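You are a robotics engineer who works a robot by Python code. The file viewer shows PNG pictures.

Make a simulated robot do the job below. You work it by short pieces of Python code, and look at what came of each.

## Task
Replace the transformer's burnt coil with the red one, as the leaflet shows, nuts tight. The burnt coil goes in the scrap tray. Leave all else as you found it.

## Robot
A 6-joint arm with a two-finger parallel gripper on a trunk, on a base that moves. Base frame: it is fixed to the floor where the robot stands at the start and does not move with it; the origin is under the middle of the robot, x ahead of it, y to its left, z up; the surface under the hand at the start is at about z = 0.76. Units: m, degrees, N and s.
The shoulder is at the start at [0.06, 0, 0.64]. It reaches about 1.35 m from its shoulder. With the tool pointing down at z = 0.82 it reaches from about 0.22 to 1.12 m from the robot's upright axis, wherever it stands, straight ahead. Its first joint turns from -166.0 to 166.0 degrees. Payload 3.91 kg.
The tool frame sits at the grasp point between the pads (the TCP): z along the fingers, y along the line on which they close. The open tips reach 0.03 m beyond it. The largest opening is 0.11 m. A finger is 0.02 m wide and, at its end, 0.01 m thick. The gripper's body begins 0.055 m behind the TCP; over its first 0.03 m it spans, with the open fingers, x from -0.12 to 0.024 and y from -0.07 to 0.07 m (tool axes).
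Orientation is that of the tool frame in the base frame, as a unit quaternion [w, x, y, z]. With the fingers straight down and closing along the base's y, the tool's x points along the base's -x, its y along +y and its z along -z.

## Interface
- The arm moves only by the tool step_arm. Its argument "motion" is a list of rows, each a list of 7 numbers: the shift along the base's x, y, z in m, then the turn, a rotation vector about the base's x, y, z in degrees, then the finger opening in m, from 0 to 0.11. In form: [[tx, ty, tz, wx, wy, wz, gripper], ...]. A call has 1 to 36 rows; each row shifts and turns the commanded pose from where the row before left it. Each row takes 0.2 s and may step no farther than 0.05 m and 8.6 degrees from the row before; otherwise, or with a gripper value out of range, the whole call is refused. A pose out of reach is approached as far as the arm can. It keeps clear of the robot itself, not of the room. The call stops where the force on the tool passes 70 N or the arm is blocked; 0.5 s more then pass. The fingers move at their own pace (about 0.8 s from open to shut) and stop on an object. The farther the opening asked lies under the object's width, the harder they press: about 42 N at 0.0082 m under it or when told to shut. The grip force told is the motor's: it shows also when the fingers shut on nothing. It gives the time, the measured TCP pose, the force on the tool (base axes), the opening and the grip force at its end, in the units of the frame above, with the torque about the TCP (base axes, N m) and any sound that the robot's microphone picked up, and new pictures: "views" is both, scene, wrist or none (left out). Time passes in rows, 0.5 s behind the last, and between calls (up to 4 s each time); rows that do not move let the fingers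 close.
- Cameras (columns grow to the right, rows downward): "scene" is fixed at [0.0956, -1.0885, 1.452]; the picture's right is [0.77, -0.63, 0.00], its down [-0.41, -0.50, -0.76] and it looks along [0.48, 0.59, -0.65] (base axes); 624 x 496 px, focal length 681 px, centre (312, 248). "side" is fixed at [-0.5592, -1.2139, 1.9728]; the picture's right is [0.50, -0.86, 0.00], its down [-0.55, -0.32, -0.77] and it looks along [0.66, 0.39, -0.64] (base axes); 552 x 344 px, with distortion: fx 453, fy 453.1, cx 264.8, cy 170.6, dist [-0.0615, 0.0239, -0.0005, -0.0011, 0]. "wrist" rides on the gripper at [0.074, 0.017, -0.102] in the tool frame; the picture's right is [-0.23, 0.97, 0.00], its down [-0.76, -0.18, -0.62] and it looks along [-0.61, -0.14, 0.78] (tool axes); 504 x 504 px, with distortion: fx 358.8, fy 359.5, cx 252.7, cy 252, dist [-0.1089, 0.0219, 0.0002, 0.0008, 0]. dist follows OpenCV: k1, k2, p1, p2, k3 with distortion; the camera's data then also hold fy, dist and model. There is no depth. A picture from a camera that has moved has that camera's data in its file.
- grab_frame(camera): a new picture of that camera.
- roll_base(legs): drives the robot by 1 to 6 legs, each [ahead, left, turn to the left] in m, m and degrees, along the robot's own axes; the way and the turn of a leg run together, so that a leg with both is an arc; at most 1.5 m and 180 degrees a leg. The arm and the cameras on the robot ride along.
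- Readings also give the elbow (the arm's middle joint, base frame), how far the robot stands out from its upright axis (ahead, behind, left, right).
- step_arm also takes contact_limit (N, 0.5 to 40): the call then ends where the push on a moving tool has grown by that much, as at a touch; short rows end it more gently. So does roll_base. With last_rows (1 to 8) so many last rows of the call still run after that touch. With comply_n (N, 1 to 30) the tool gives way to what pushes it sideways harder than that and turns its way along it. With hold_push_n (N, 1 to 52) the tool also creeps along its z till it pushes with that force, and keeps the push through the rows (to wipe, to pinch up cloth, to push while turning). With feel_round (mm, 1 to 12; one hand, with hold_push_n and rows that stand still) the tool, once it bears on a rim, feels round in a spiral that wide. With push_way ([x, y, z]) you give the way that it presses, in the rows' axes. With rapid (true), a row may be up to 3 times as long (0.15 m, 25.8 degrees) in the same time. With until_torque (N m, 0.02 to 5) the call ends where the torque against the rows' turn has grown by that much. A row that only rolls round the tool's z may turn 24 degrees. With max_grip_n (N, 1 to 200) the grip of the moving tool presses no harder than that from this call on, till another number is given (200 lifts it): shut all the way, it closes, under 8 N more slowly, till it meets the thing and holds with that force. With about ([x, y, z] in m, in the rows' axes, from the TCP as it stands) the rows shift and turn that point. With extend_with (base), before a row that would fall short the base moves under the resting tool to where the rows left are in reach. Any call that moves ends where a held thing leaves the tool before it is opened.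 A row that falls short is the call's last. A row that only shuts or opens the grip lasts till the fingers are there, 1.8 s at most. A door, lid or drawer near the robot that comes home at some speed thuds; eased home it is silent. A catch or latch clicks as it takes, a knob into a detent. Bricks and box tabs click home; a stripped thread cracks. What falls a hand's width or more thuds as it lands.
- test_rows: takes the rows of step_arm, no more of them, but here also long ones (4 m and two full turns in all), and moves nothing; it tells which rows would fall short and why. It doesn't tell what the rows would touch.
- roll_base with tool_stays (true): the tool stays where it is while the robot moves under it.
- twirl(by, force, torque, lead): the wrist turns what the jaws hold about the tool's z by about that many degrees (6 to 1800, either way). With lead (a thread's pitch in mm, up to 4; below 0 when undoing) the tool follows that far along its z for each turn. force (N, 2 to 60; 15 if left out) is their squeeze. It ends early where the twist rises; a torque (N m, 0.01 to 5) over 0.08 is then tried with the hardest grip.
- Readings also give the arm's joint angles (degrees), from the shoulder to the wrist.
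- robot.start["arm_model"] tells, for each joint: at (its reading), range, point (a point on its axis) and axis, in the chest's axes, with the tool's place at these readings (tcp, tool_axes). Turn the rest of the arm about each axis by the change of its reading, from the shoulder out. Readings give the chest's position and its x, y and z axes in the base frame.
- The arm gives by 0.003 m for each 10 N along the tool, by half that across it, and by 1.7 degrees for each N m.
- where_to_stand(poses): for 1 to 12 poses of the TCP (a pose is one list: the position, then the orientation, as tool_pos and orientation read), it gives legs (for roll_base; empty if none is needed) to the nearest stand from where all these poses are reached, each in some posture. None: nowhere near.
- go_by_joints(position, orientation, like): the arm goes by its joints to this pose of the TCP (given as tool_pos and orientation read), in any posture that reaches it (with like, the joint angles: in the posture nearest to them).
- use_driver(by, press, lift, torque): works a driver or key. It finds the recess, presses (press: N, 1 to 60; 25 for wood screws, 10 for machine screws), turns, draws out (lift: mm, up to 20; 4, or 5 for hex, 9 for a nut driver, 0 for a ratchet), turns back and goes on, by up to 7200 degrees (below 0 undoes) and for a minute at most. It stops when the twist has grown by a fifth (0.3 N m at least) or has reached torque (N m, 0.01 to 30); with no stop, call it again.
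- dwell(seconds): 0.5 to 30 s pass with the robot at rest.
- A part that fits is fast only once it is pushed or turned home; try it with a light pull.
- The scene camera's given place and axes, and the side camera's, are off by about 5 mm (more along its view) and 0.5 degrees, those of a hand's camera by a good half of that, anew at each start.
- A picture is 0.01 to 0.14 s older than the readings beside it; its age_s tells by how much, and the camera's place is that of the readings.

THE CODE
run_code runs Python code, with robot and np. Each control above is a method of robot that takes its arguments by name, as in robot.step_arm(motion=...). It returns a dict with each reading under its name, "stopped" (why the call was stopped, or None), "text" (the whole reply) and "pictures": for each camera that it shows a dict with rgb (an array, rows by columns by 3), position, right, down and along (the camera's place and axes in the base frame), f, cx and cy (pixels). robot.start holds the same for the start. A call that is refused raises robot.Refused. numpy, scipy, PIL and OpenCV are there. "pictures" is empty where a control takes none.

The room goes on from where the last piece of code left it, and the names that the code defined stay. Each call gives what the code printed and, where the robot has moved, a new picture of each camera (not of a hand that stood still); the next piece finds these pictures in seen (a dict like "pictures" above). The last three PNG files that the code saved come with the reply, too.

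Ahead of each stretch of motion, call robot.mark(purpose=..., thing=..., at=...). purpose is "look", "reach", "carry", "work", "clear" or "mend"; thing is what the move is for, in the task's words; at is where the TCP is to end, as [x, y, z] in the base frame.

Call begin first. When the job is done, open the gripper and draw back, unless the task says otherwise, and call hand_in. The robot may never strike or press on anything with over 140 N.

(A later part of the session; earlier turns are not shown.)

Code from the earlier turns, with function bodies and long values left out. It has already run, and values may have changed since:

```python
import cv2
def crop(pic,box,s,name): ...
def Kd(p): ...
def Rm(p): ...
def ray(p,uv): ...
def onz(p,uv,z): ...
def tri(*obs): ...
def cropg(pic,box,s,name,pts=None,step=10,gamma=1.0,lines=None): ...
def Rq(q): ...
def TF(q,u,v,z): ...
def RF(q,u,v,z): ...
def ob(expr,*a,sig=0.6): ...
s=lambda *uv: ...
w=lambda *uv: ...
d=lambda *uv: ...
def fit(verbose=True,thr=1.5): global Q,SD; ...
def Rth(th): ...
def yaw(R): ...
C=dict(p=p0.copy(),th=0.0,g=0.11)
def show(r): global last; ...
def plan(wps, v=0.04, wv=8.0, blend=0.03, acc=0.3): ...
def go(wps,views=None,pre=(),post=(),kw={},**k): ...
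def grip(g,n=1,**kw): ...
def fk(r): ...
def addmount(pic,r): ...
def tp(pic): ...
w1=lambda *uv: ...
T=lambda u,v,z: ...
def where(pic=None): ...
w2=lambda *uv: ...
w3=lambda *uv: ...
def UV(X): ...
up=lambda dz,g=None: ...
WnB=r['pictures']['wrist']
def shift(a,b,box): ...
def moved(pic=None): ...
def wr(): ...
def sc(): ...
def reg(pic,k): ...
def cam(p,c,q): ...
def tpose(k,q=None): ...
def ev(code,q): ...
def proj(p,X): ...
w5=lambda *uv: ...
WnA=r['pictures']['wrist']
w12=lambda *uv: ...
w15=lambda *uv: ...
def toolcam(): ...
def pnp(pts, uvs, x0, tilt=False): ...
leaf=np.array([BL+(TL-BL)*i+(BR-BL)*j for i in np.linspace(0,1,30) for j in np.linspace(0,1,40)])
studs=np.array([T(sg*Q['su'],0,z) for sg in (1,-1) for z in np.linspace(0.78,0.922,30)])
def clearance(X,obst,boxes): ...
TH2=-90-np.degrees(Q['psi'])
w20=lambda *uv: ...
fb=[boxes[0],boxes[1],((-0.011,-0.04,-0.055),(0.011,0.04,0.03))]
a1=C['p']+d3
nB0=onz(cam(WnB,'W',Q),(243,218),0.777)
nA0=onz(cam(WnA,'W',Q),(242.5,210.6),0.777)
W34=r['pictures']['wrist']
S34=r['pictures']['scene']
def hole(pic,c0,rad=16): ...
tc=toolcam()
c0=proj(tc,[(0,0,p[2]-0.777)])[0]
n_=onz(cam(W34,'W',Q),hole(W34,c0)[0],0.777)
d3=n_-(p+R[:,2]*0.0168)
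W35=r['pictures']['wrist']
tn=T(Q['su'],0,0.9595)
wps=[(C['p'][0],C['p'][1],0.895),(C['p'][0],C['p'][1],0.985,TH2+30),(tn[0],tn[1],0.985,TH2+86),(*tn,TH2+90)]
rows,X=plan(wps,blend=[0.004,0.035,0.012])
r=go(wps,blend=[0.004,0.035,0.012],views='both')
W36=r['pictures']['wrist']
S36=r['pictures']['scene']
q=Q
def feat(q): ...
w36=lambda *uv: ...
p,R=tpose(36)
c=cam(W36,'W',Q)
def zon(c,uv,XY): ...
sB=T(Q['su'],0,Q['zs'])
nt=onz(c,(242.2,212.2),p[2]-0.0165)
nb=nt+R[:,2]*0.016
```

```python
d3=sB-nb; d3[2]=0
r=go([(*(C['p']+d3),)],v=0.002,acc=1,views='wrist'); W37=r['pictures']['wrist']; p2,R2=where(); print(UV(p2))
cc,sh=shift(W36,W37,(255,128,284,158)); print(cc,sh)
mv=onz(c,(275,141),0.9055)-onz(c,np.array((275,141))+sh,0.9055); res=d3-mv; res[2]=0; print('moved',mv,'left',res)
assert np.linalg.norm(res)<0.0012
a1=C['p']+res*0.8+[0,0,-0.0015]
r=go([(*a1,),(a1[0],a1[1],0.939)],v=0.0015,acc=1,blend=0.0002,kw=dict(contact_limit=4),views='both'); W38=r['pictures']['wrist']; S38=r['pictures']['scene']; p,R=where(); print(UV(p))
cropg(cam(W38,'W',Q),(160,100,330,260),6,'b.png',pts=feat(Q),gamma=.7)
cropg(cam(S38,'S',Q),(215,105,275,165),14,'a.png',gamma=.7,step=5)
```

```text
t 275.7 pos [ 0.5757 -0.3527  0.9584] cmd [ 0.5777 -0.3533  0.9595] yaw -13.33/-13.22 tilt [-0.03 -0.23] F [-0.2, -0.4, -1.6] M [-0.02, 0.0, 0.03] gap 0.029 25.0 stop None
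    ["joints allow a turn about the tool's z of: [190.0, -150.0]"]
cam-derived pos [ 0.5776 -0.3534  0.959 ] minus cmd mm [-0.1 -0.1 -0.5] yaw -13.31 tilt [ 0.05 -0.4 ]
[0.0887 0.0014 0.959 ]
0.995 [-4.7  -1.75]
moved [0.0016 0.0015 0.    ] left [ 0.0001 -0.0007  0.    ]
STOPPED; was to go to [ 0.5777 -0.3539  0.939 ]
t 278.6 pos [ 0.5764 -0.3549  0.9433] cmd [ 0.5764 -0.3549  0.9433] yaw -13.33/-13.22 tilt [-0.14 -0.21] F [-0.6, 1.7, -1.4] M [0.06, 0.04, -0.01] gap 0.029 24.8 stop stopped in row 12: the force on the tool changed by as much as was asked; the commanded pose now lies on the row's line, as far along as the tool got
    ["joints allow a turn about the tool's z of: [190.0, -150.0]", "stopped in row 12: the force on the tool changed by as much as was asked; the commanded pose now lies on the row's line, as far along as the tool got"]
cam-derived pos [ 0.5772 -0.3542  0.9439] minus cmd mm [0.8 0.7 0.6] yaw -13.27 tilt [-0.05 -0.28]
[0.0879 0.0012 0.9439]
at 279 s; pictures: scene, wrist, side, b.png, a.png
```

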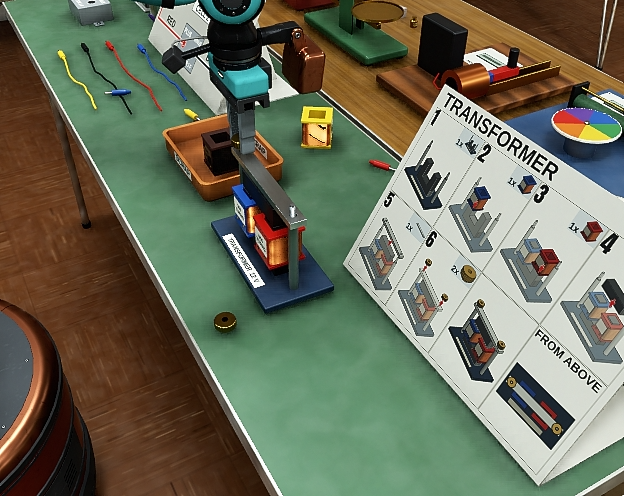

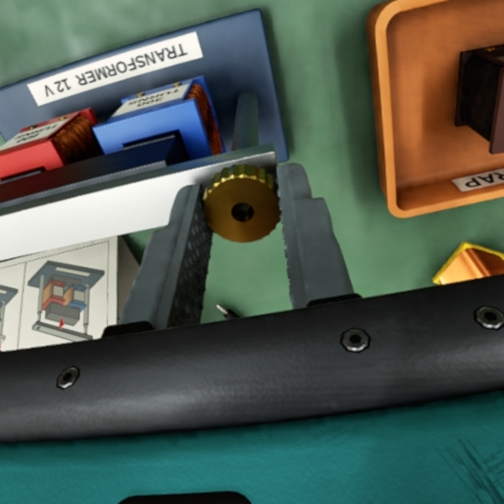

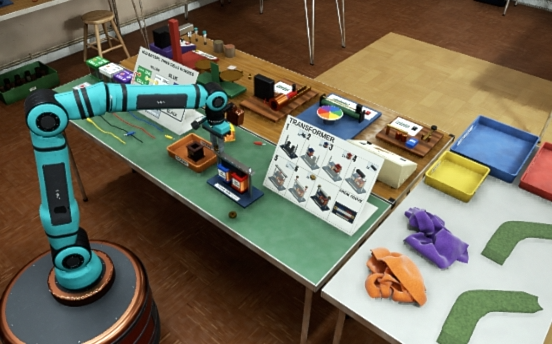

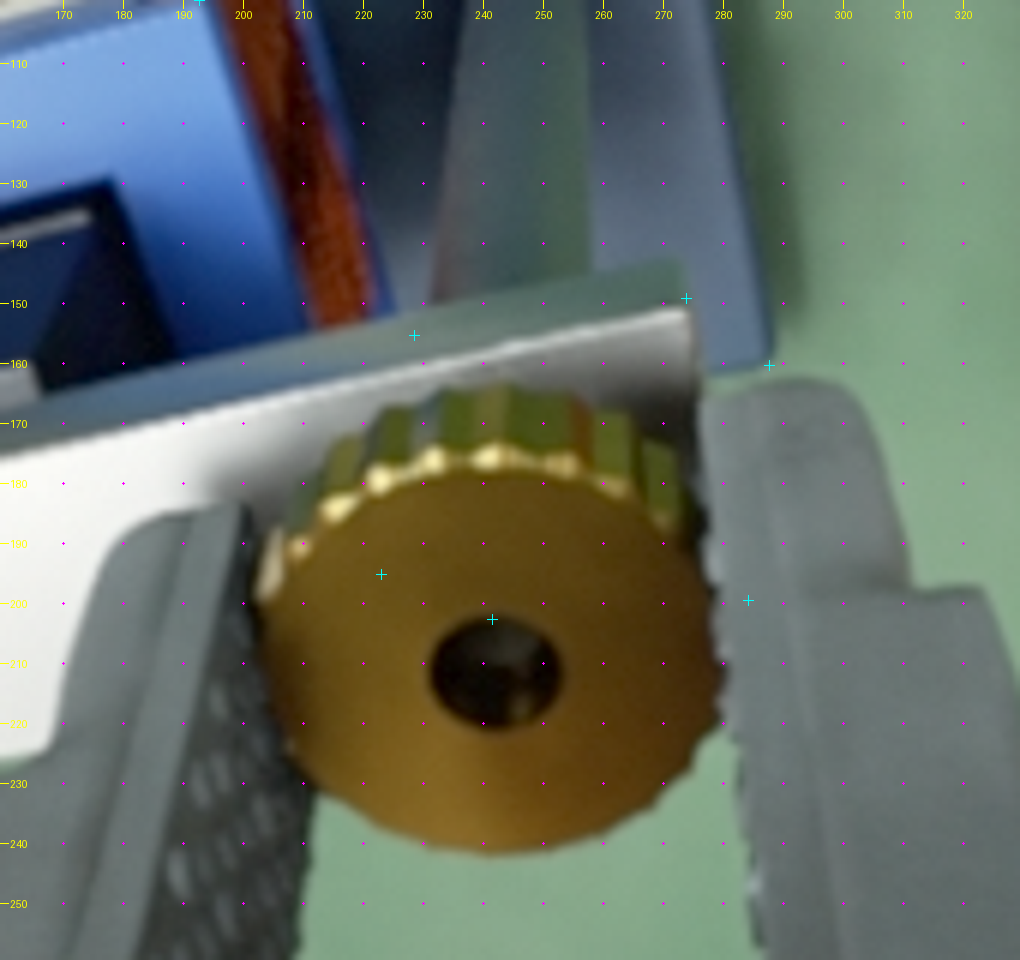

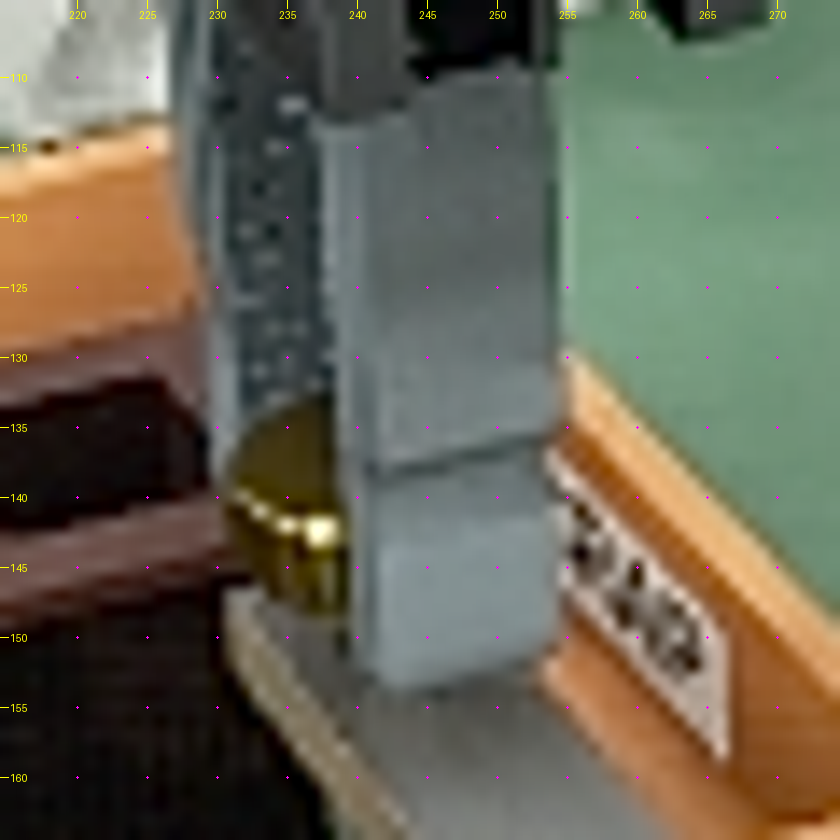

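```python
robot.mark(purpose='work',thing='first nut',at=[float(sB[0]),float(sB[1]),0.9385])
r=robot.twirl(by=1080,force=18,torque=0.08,lead=1.4); show(r)
W39=wr(); S39=sc(); p,R=where(W39)
cropg(cam(W39,'W',Q),(190,160,300,260),9,'b.png',pts=[sB],gamma=.8)
cropg(cam(S39,'S',Q),(220,120,320,240),8,'a.png',gamma=.6,pts=[T(i*Q['barl'],j*Q['barw'],Q['zbar']) for i in (1,-1) for j in (1,-1)])
```

```text
t 325.7 pos [ 0.5752 -0.3537  0.9404] cmd [ 0.5764 -0.3549  0.9433] yaw -13.44/-13.22 tilt [-0.14 -0.21] F [-0.3, 0.3, -0.3] M [-0.03, 0.01, 0.03] gap 0.0453 0.0 stop None
    ['mean force: [0.06, 0.81, 0.42]', 'fingers rolled: 1080.0', 'strokes: 8']
cam-derived pos [ 0.5759 -0.3548  0.9408] minus cmd mm [-0.5  0.1 -2.5] yaw -13.51 tilt [-0.1  -0.22]
at 326 s; pictures: scene, wrist, side, b.png, a.png
```

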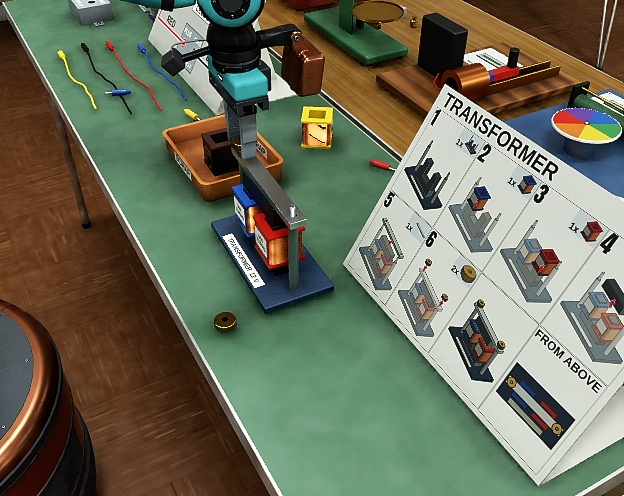

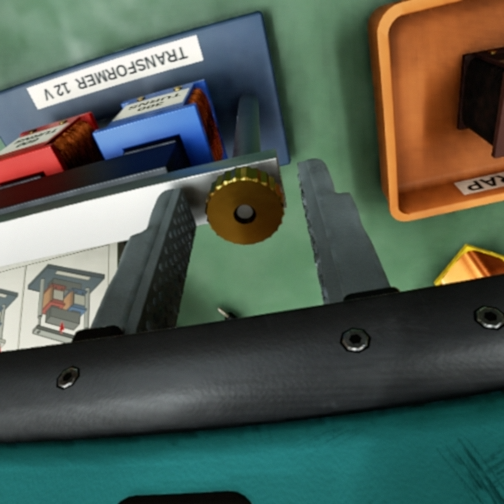

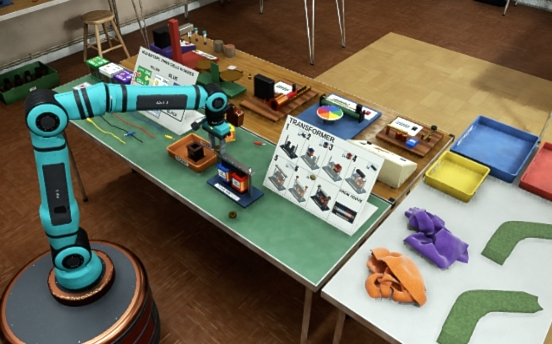

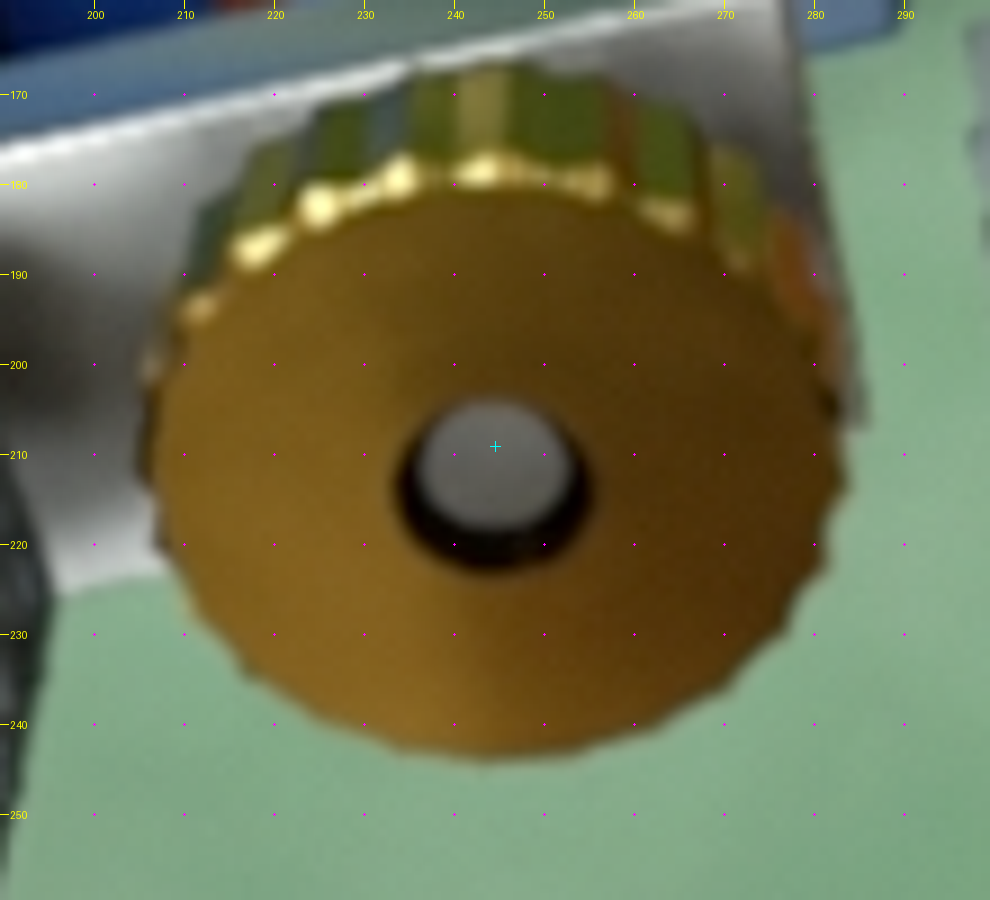

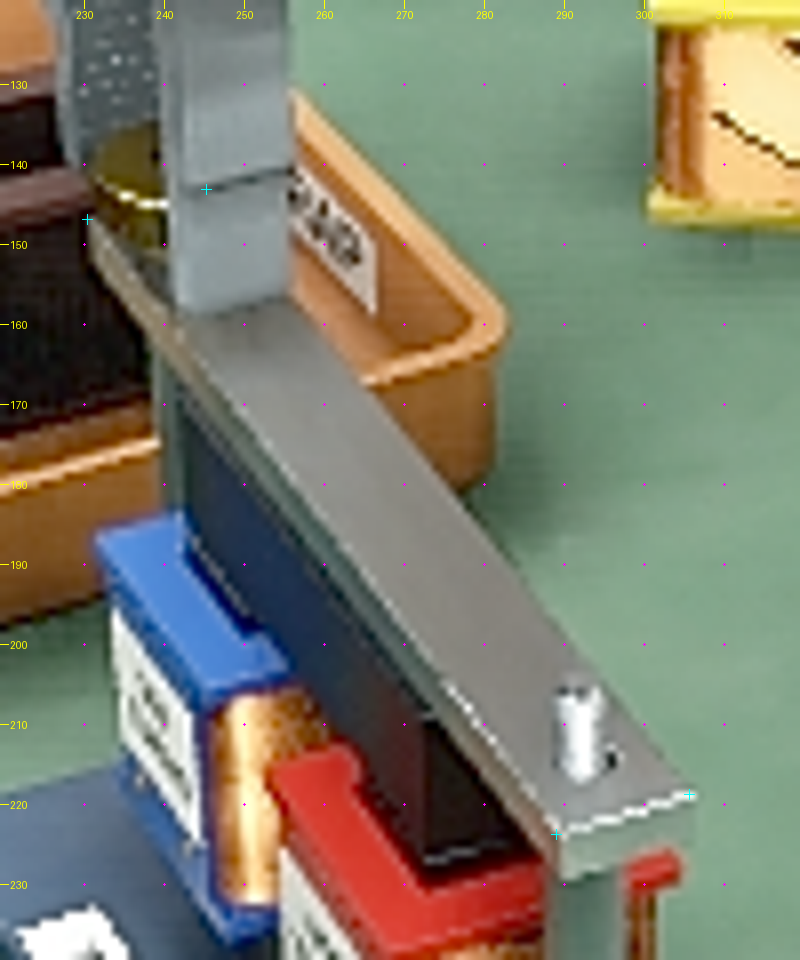

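```python
r=robot.twirl(by=420,force=20,torque=0.6,lead=1.3); show(r)
W40=wr(); S40=sc(); p,R=where(W40)
cropg(cam(W40,'W',Q),(190,160,300,260),9,'b.png',pts=[sB],gamma=.8)
cropg(cam(S40,'S',Q),(220,120,320,240),8,'a.png',gamma=.6,pts=[T(i*Q['barl'],j*Q['barw'],Q['zbar']) for i in (1,-1) for j in (1,-1)])
moved(S40)
```

```text
t 345.5 pos [ 0.5766 -0.3536  0.9382] cmd [ 0.5764 -0.3549  0.9433] yaw -73.33/-13.22 tilt [-0.12  0.23] F [-1.2, 0.6, -0.6] M [-0.02, 0.03, 0.0] gap 0.0456 0.1 stop None
    ['mean force: [-1.23, -0.91, 0.65]', 'fingers rolled: 420.0', 'strokes: 4']
cam-derived pos [ 0.5771 -0.3532  0.9381] minus cmd mm [ 0.7  1.7 -5.2] yaw -73.29 tilt [-0.17  0.37]
(215, 228, 240, 252) (0.999, array([0.07, 0.01], dtype=float32))
(245, 272, 270, 294) (0.998, array([-0.02, -0.04], dtype=float32))
(255, 298, 280, 320) (0.966, array([-0.17,  0.01], dtype=float32))
(320, 275, 340, 295) (0.995, array([0.07, 0.01], dtype=float32))
at 346 s; pictures: scene, wrist, side, b.png, a.png
```

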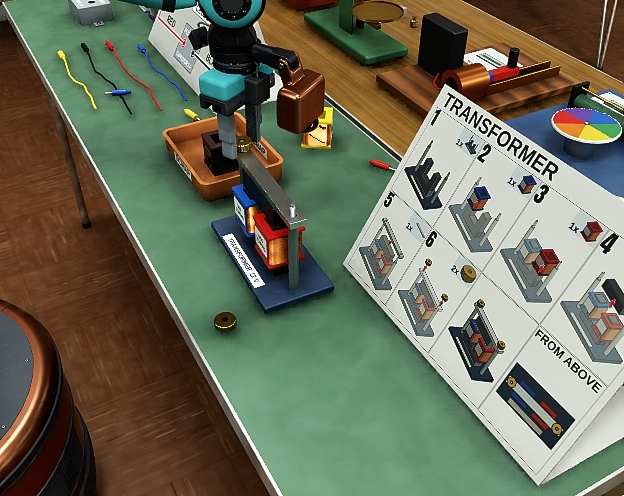

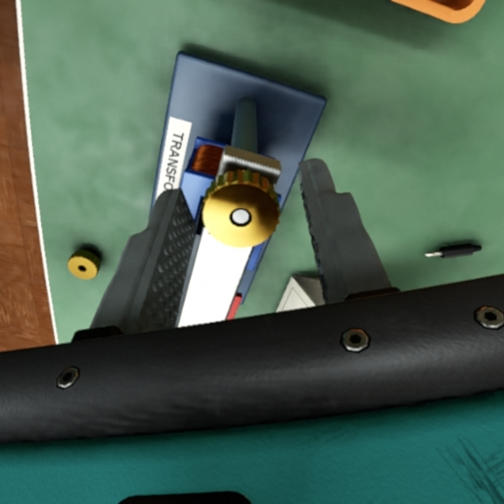

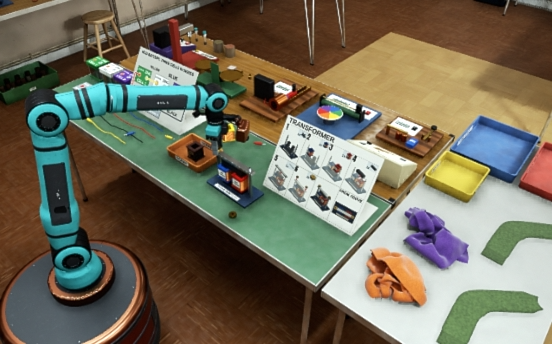

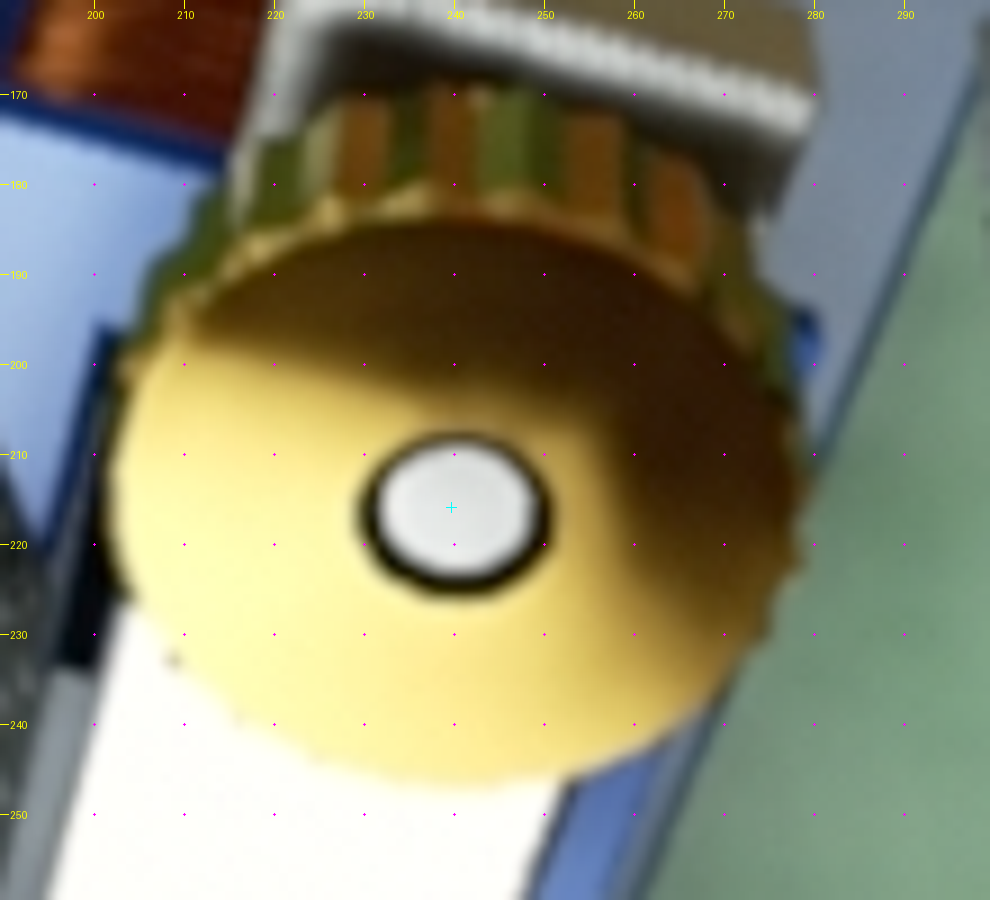

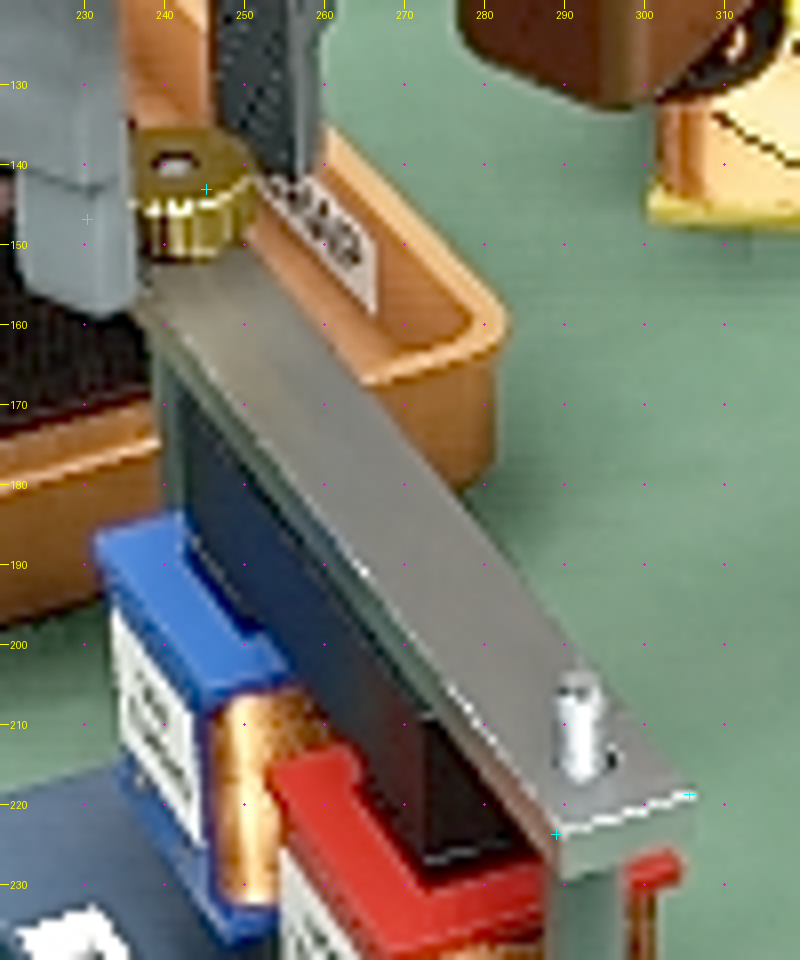

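```python
r=robot.twirl(by=110,force=20,torque=0.6,lead=1.25); show(r)
W41=wr(); S41=sc(); p,R=where(W41)
cropg(cam(W41,'W',Q),(190,160,300,260),9,'b.png',pts=[sB],gamma=.8)
cropg(cam(S41,'S',Q),(220,120,320,240),8,'a.png',gamma=.6,pts=[T(i*Q['barl'],j*Q['barw'],Q['zbar']) for i in (1,-1) for j in (1,-1)])
moved(S41)
```

```text
t 352.1 pos [ 0.5776 -0.3544  0.9382] cmd [ 0.5764 -0.3549  0.9433] yaw 176.33/-13.22 tilt [-0.11  0.12] F [0.3, -0.6, 1.0] M [0.02, 0.01, 0.0] gap 0.0447 0.1 stop None
    ['mean force: [0.94, -0.84, -0.82]', 'fingers rolled: 110.0', 'strokes: 2']
cam-derived pos [ 0.5771 -0.3542  0.9401] minus cmd mm [ 0.7  0.7 -3.2] yaw 176.28 tilt [-0.1   0.34]
(215, 228, 240, 252) (0.999, array([0.06, 0.01], dtype=float32))
(245, 272, 270, 294) (0.999, array([ 0.01, -0.03], dtype=float32))
(255, 298, 280, 320) (0.973, array([-0.18, -0.01], dtype=float32))
(320, 275, 340, 295) (0.995, array([0.08, 0.11], dtype=float32))
at 352 s; pictures: scene, wrist, side, b.png, a.png
```

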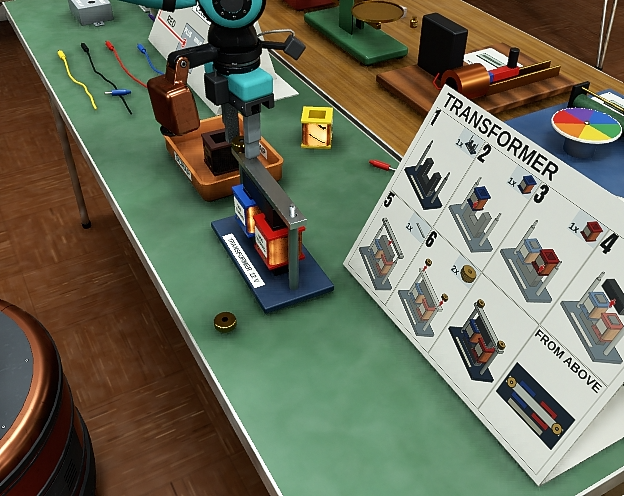

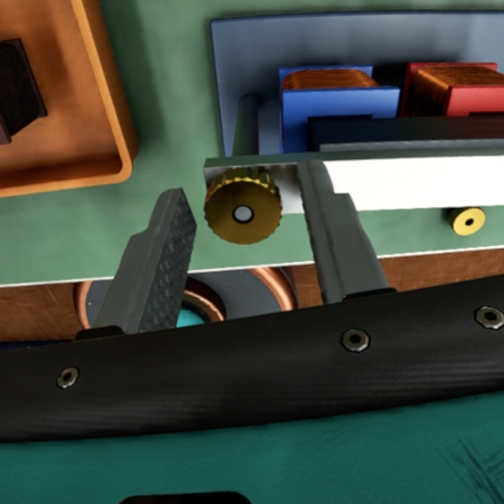

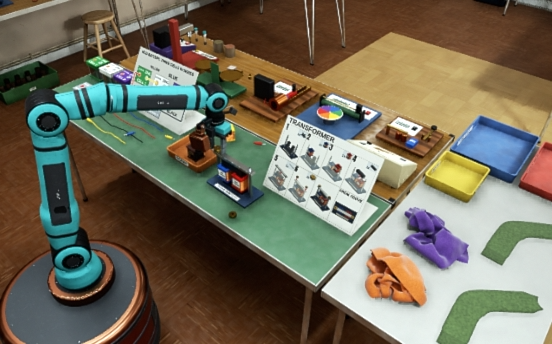

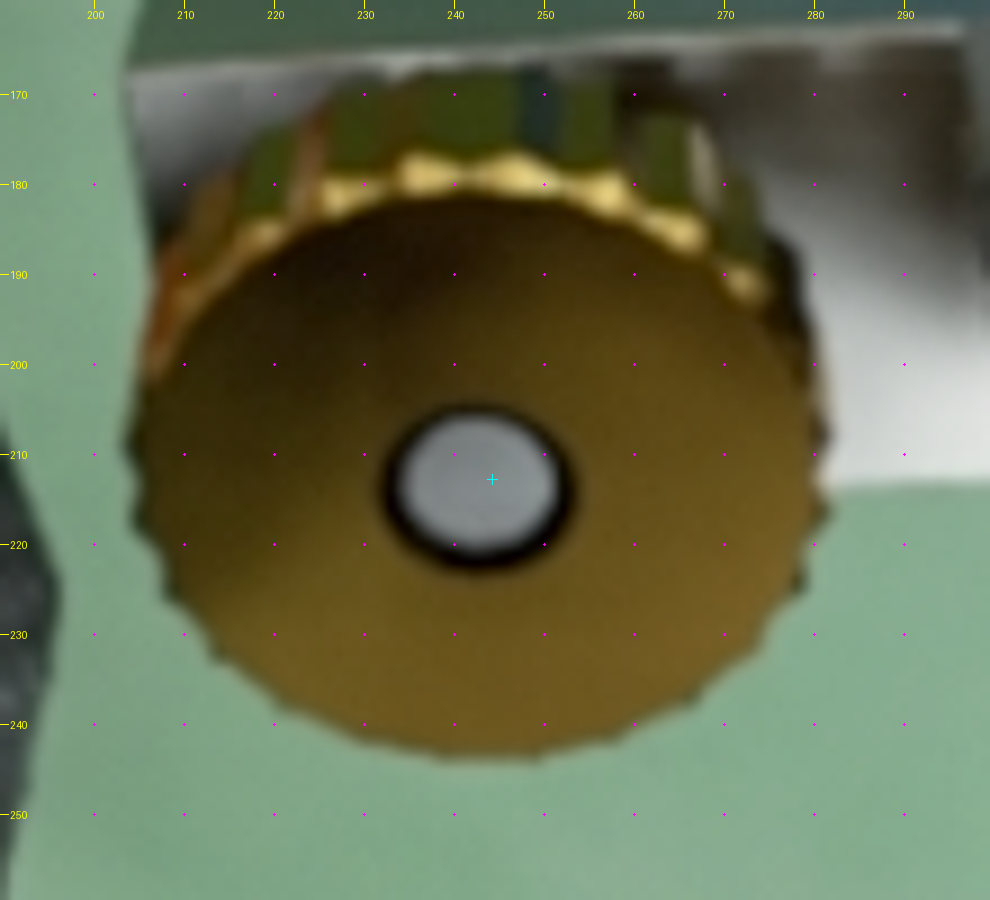

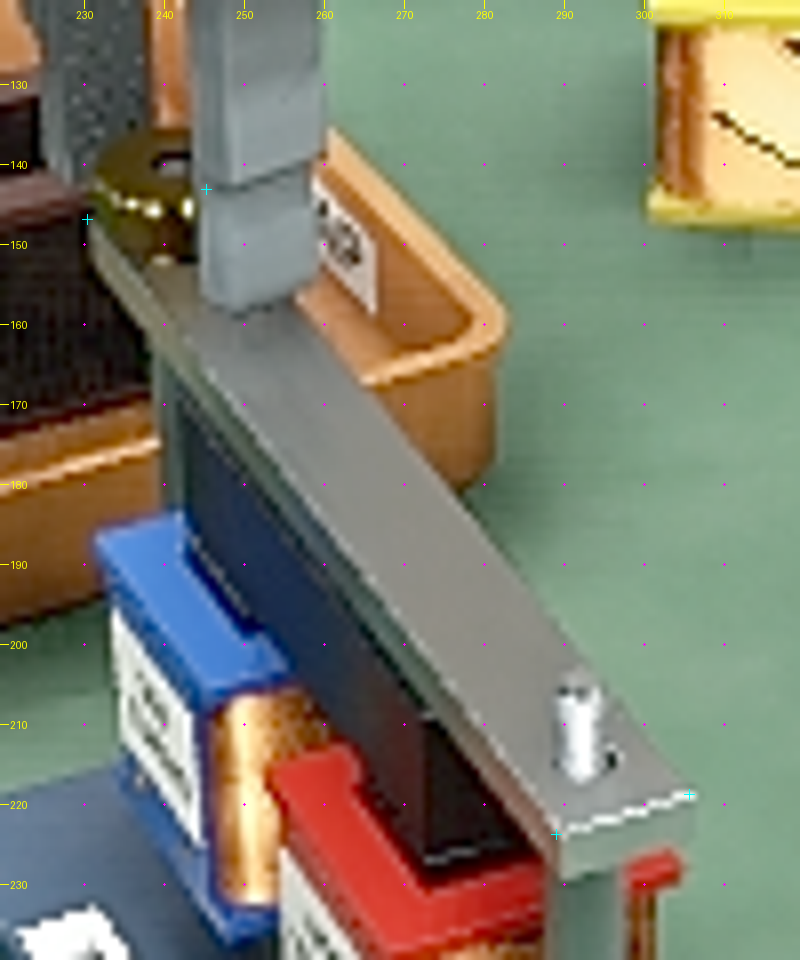

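```python
print(last['joint angles'])
C.update(p=np.array([0.5765,-0.354,0.9385]),th=-183.7,g=0.045)
r=grip(0.019,n=2,views='wrist'); Wa=r['pictures']['wrist']
r=robot.step_arm(motion=[[0,0,0,0,0,-2,0.019]]*7,until_torque=0.55,views='wrist'); show(r); Wb=r['pictures']['wrist']; where()
cropg(Wa,(190,160,300,260),7,'a.png',gamma=.6); cropg(Wb,(190,160,300,260),7,'b.png',gamma=.6)
```

```text
[34.6, 3.3, 0.0, 100.1, 0.2, 76.5, 149.1]
t 352.9 pos [ 0.5772 -0.3541  0.9377] cmd [ 0.5765 -0.354   0.9385] yaw 176.22/-183.70 tilt [-0.11  0.  ] F [0.9, 0.6, 0.3] M [0.15, -0.01, -0.06] gap 0.0284 40.0 stop None
    ['mean force: [0.95, 0.0, -0.14]', "joints allow a turn about the tool's z of: [20.0, -320.0]"]
t 354.7 pos [ 0.5773 -0.3542  0.9377] cmd [ 0.5765 -0.354   0.9385] yaw 163.32/-183.70 tilt [0.03 0.23] F [2.1, -0.3, 1.5] M [-0.1, 0.02, 0.4] gap 0.0272 34.5 stop None
    ["joints allow a turn about the tool's z of: [10.0, -330.0]"]
cam-derived pos [ 0.5758 -0.3541  0.9401] minus cmd mm [-0.7 -0.1  1.6] yaw 163.46 tilt [0.04 0.34]
at 355 s; pictures: scene, wrist, side, a.png, b.png
```

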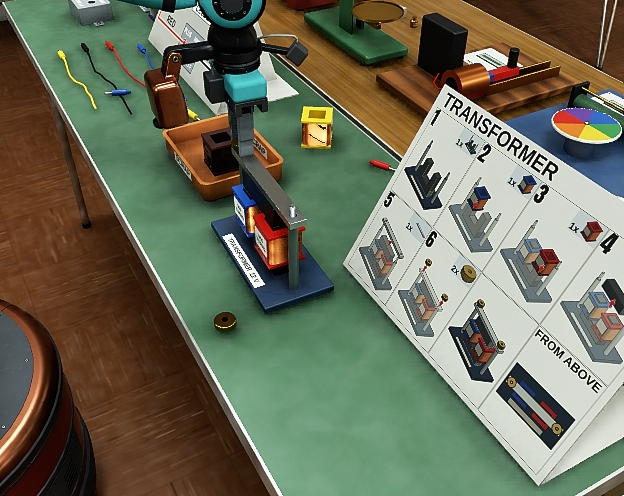

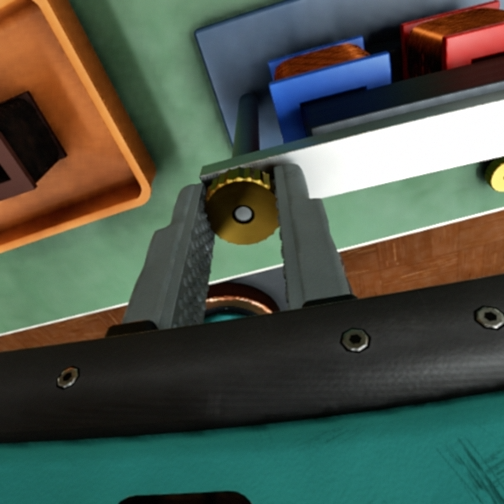

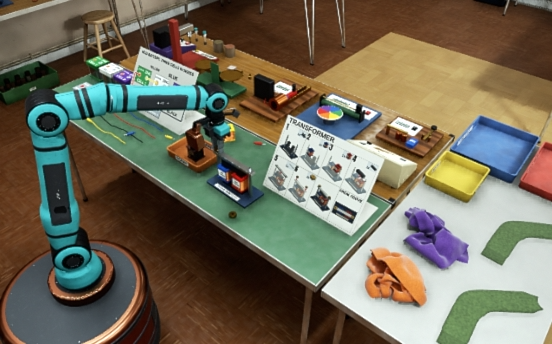

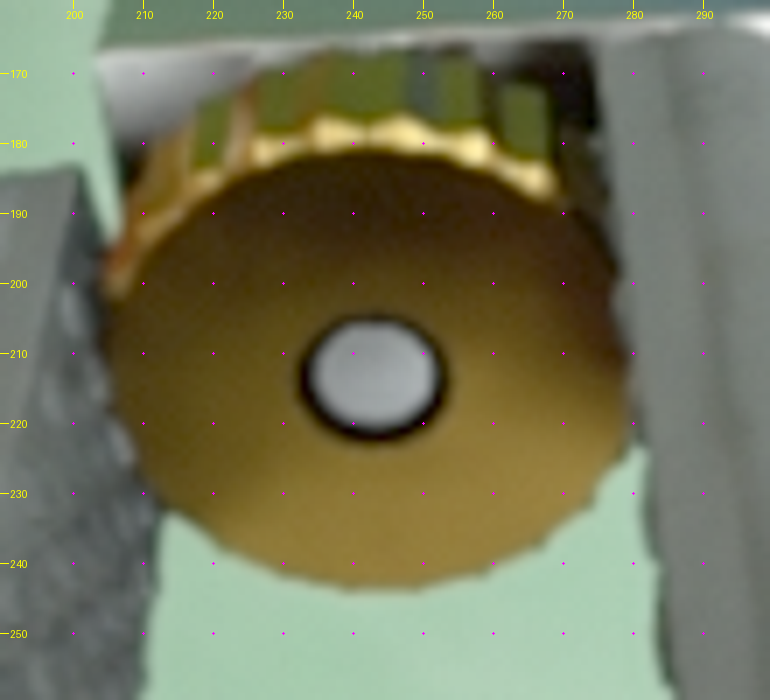

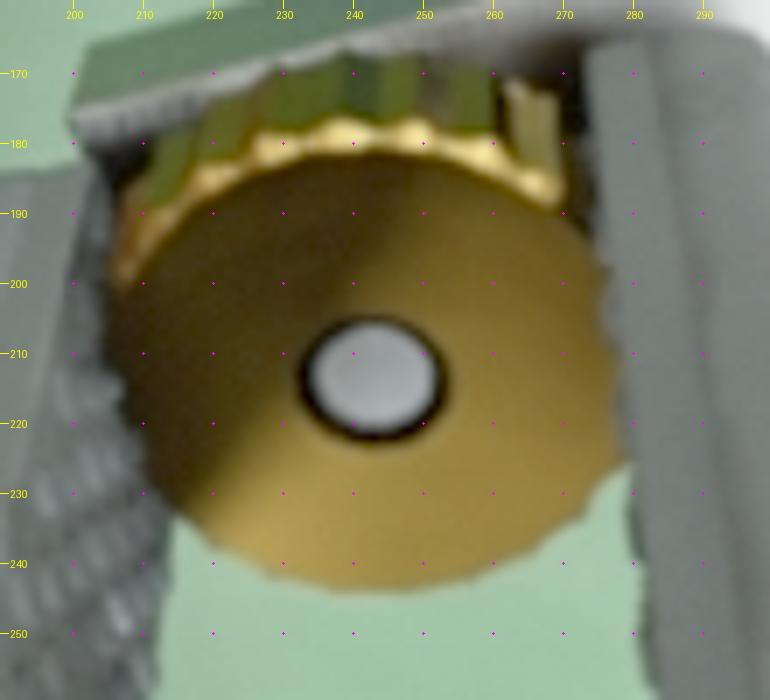

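```python
C['th']=-197.7
robot.mark(purpose='clear',thing='first nut',at=[float(C['p'][0]),float(C['p'][1]),0.975])
r=grip(0.044)
robot.mark(purpose='reach',thing='second nut',at=[float(nA0[0]),float(nA0[1]),0.794])
wps=[(C['p'][0],C['p'][1],0.98,C['th']+4),(nA0[0],nA0[1],0.975,TH2-12),(nA0[0],nA0[1],0.90,TH2,0.042),(nA0[0],nA0[1],0.82)]
bl_=[0.018,0.035,0.005]
barpts=np.array([T(u_,v_,0.9056) for u_ in np.linspace(-0.104,0.104,30) for v_ in (-0.012,0.012)]+[T(Q['su']+0.015*np.cos(a_),0.015*np.sin(a_),0.9225) for a_ in np.linspace(0,6.28,16)])
rows,X=plan(wps,blend=bl_); print(len(rows),clearance(X,studs,fb),clearance(X[2:],barpts,fb))
r=go(wps,blend=bl_,views='both'); W42=r['pictures']['wrist']; S42=r['pictures']['scene']; p,R=where(); print(UV(p))
tc=toolcam(); tc['rgb']=W42['rgb']; c0=proj(tc,[(0,0,p[2]-0.777)])[0]; print(c0,hole(W42,c0))
cropg(tc,(170,120,330,260),6,'b.png',pts=[(0,0,p[2]-0.777)],gamma=.8)
```

```text
t 355.2 pos [ 0.5755 -0.3544  0.9389] cmd [ 0.5765 -0.354   0.9385] yaw 162.40/-197.70 tilt [-0.16  0.49] F [0.1, 0.2, -0.8] M [0.04, 0.02, 0.02] gap 0.0441 0.0 stop None
    ['mean force: [0.4, -0.57, 0.53]', "joints allow a turn about the tool's z of: [10.0, -330.0]"]
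17 [np.float64(0.0419), np.float64(0.0719), np.float64(0.0)] [np.float64(0.0297), np.float64(0.0597), np.float64(0.0204)]
t 359.1 pos [ 0.4235 -0.5149  0.8216] cmd [ 0.4231 -0.5164  0.82  ] yaw -103.16/-103.22 tilt [-0.37  0.29] F [0.1, 0.5, -0.6] M [0.0, -0.01, 0.02] gap 0.041 0.1 stop None
    ["joints allow a turn about the tool's z of: [120.0, -220.0]"]
cam-derived pos [ 0.4226 -0.5158  0.8206] minus cmd mm [-0.5  0.6  0.6] yaw -103.07 tilt [-0.61  0.29]
[-0.1049 -0.1123  0.8206]
[243.8505 179.7653] (array([244.7327, 181.9032]), array([  9,  12,  18,  15, 217], dtype=int32))
at 359 s; pictures: scene, wrist, side, b.png
```

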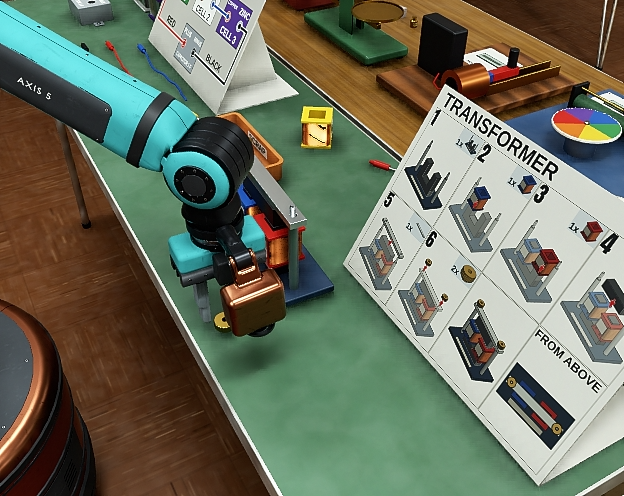

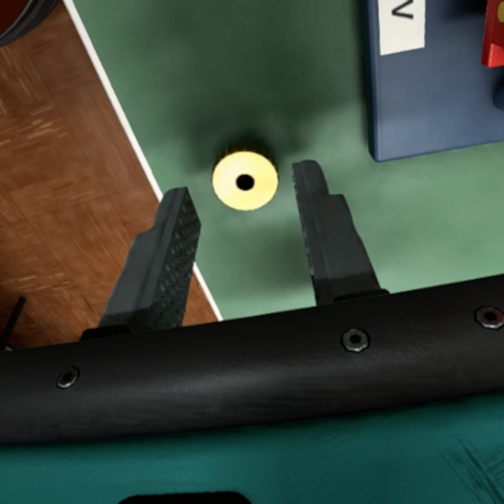

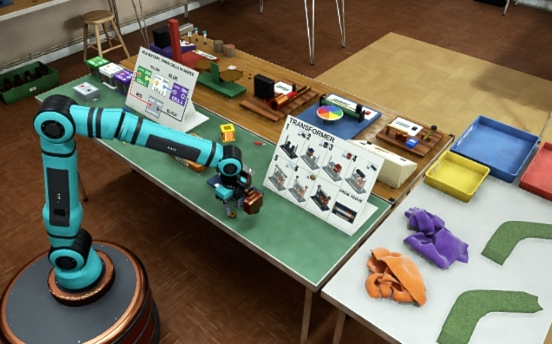

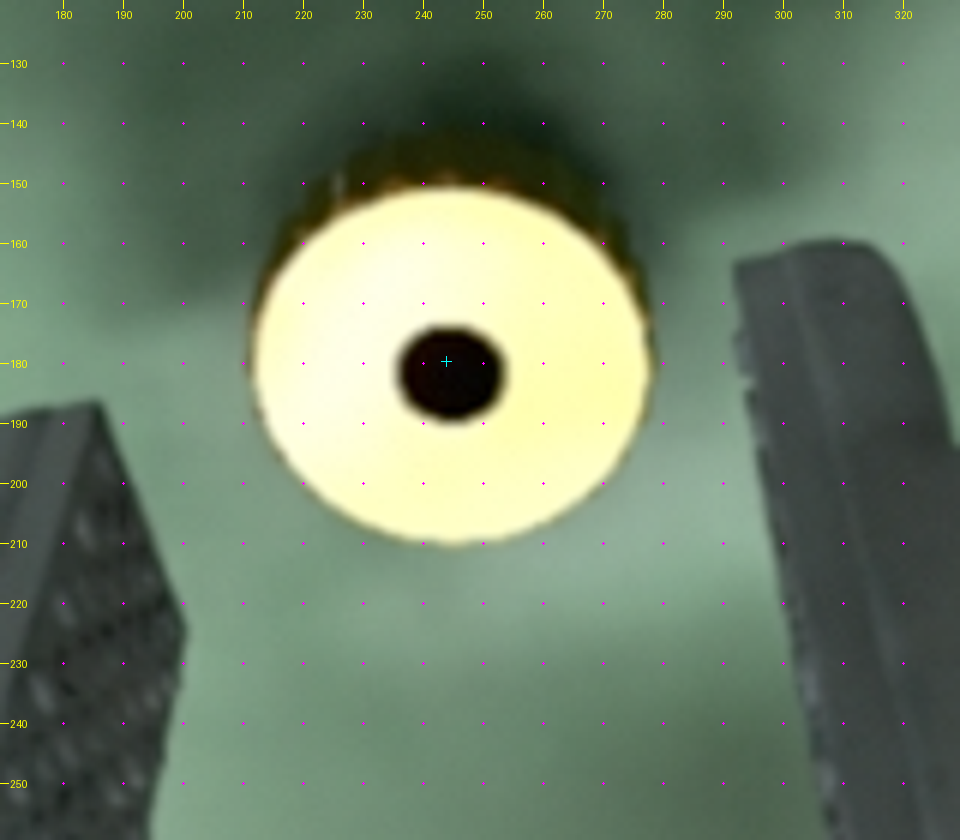

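```python
n_=onz(cam(W42,'W',Q),hole(W42,c0)[0],0.777); d3=n_-(p+R[:,2]*0.0165); print(d3)
rows,X=plan([(*(C['p']+d3*[0.6,0.6,1]),None,0.037)],v=0.015)
for row in rows: row[3]=-0.2/len(rows); row[4]=-0.25/len(rows)
r=robot.step_arm(motion=rows); C['p']=X[-1,:3].copy(); C['g']=0.037; show(r)
r=grip(0.023,views='wrist'); W43=r['pictures']['wrist']; p,R=where(); h43=hole(W43,(243,213),18); print(h43)
assert 0.027<r['finger_gap']<0.031
tn=T(-Q['su'],0,0.9595)+[0.0008,0,0]
robot.mark(purpose='carry',thing='second nut',at=[float(tn[0]),float(tn[1]),0.944])
wps=[(C['p'][0],C['p'][1],0.895),(C['p'][0],C['p'][1],0.985,TH2+30),(tn[0],tn[1],0.985,TH2+86),(*tn,TH2+90)]
rows,X=plan(wps,blend=[0.004,0.035,0.012]); print(clearance(X,studs,fb),clearance(X,leaf,fb))
assert min(clearance(X,leaf,fb))>0.04
r=go(wps,blend=[0.004,0.035,0.012],views='both'); W44=r['pictures']['wrist']; S44=r['pictures']['scene']; p,R=where(); print(UV(p))
def rings(u0): return [[T(u0+0.007*np.cos(a_),0.007*np.sin(a_),z) for a_ in np.linspace(0,6.3,30)] for z in (0.80,0.85)]+[[T(u0+0.004*np.cos(a_),0.004*np.sin(a_),0.9055) for a_ in np.linspace(0,6.3,30)]]
cropg(cam(W44,'W',Q),(180,0,400,250),5,'b.png',pts=feat(Q),gamma=.7,lines=rings(-Q['su']))
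```

```text
[-0.0004 -0.001  -0.0271]
t 360.5 pos [ 0.4229 -0.5169  0.7936] cmd [ 0.4228 -0.517   0.7929] yaw -103.07/-103.22 tilt [0. 0.] F [0.3, 0.5, 0.5] M [-0.03, -0.03, 0.03] gap 0.0381 0.0 stop None
    ["joints allow a turn about the tool's z of: [120.0, -220.0]"]
t 361.6 pos [ 0.4229 -0.5171  0.7937] cmd [ 0.4228 -0.517   0.7929] yaw -103.07/-103.22 tilt [-0.07  0.09] F [0.2, -0.3, 1.5] M [-0.01, 0.01, 0.0] gap 0.0292 24.7 stop None
    ['mean force: [0.06, 0.13, 0.31]', "joints allow a turn about the tool's z of: [120.0, -220.0]"]
cam-derived pos [ 0.4237 -0.5153  0.7942] minus cmd mm [0.9 1.7 1.3] yaw -103.07 tilt [-0.33  0.24]
(array([242.3131, 210.138 ]), array([  8,   6,  20,  19, 297], dtype=int32))
[np.float64(0.042), np.float64(0.072), np.float64(0.0075)] [np.float64(0.0992), np.float64(0.2006), np.float64(0.156)]
t 365.6 pos [ 0.5369 -0.5237  0.9599] cmd [ 0.5367 -0.5247  0.9595] yaw -13.10/-13.22 tilt [0. 0.] F [-0.6, -0.3, -1.0] M [0.02, -0.01, 0.01] gap 0.0292 25.5 stop None
    ["joints allow a turn about the tool's z of: [200.0, -130.0]"]
cam-derived pos [ 0.5359 -0.5237  0.9622] minus cmd mm [-0.8  1.   2.7] yaw -13.00 tilt [-0.06 -0.15]
[-0.0866 -0.0002  0.9622]
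at 366 s; pictures: scene, wrist, side, b.png
```

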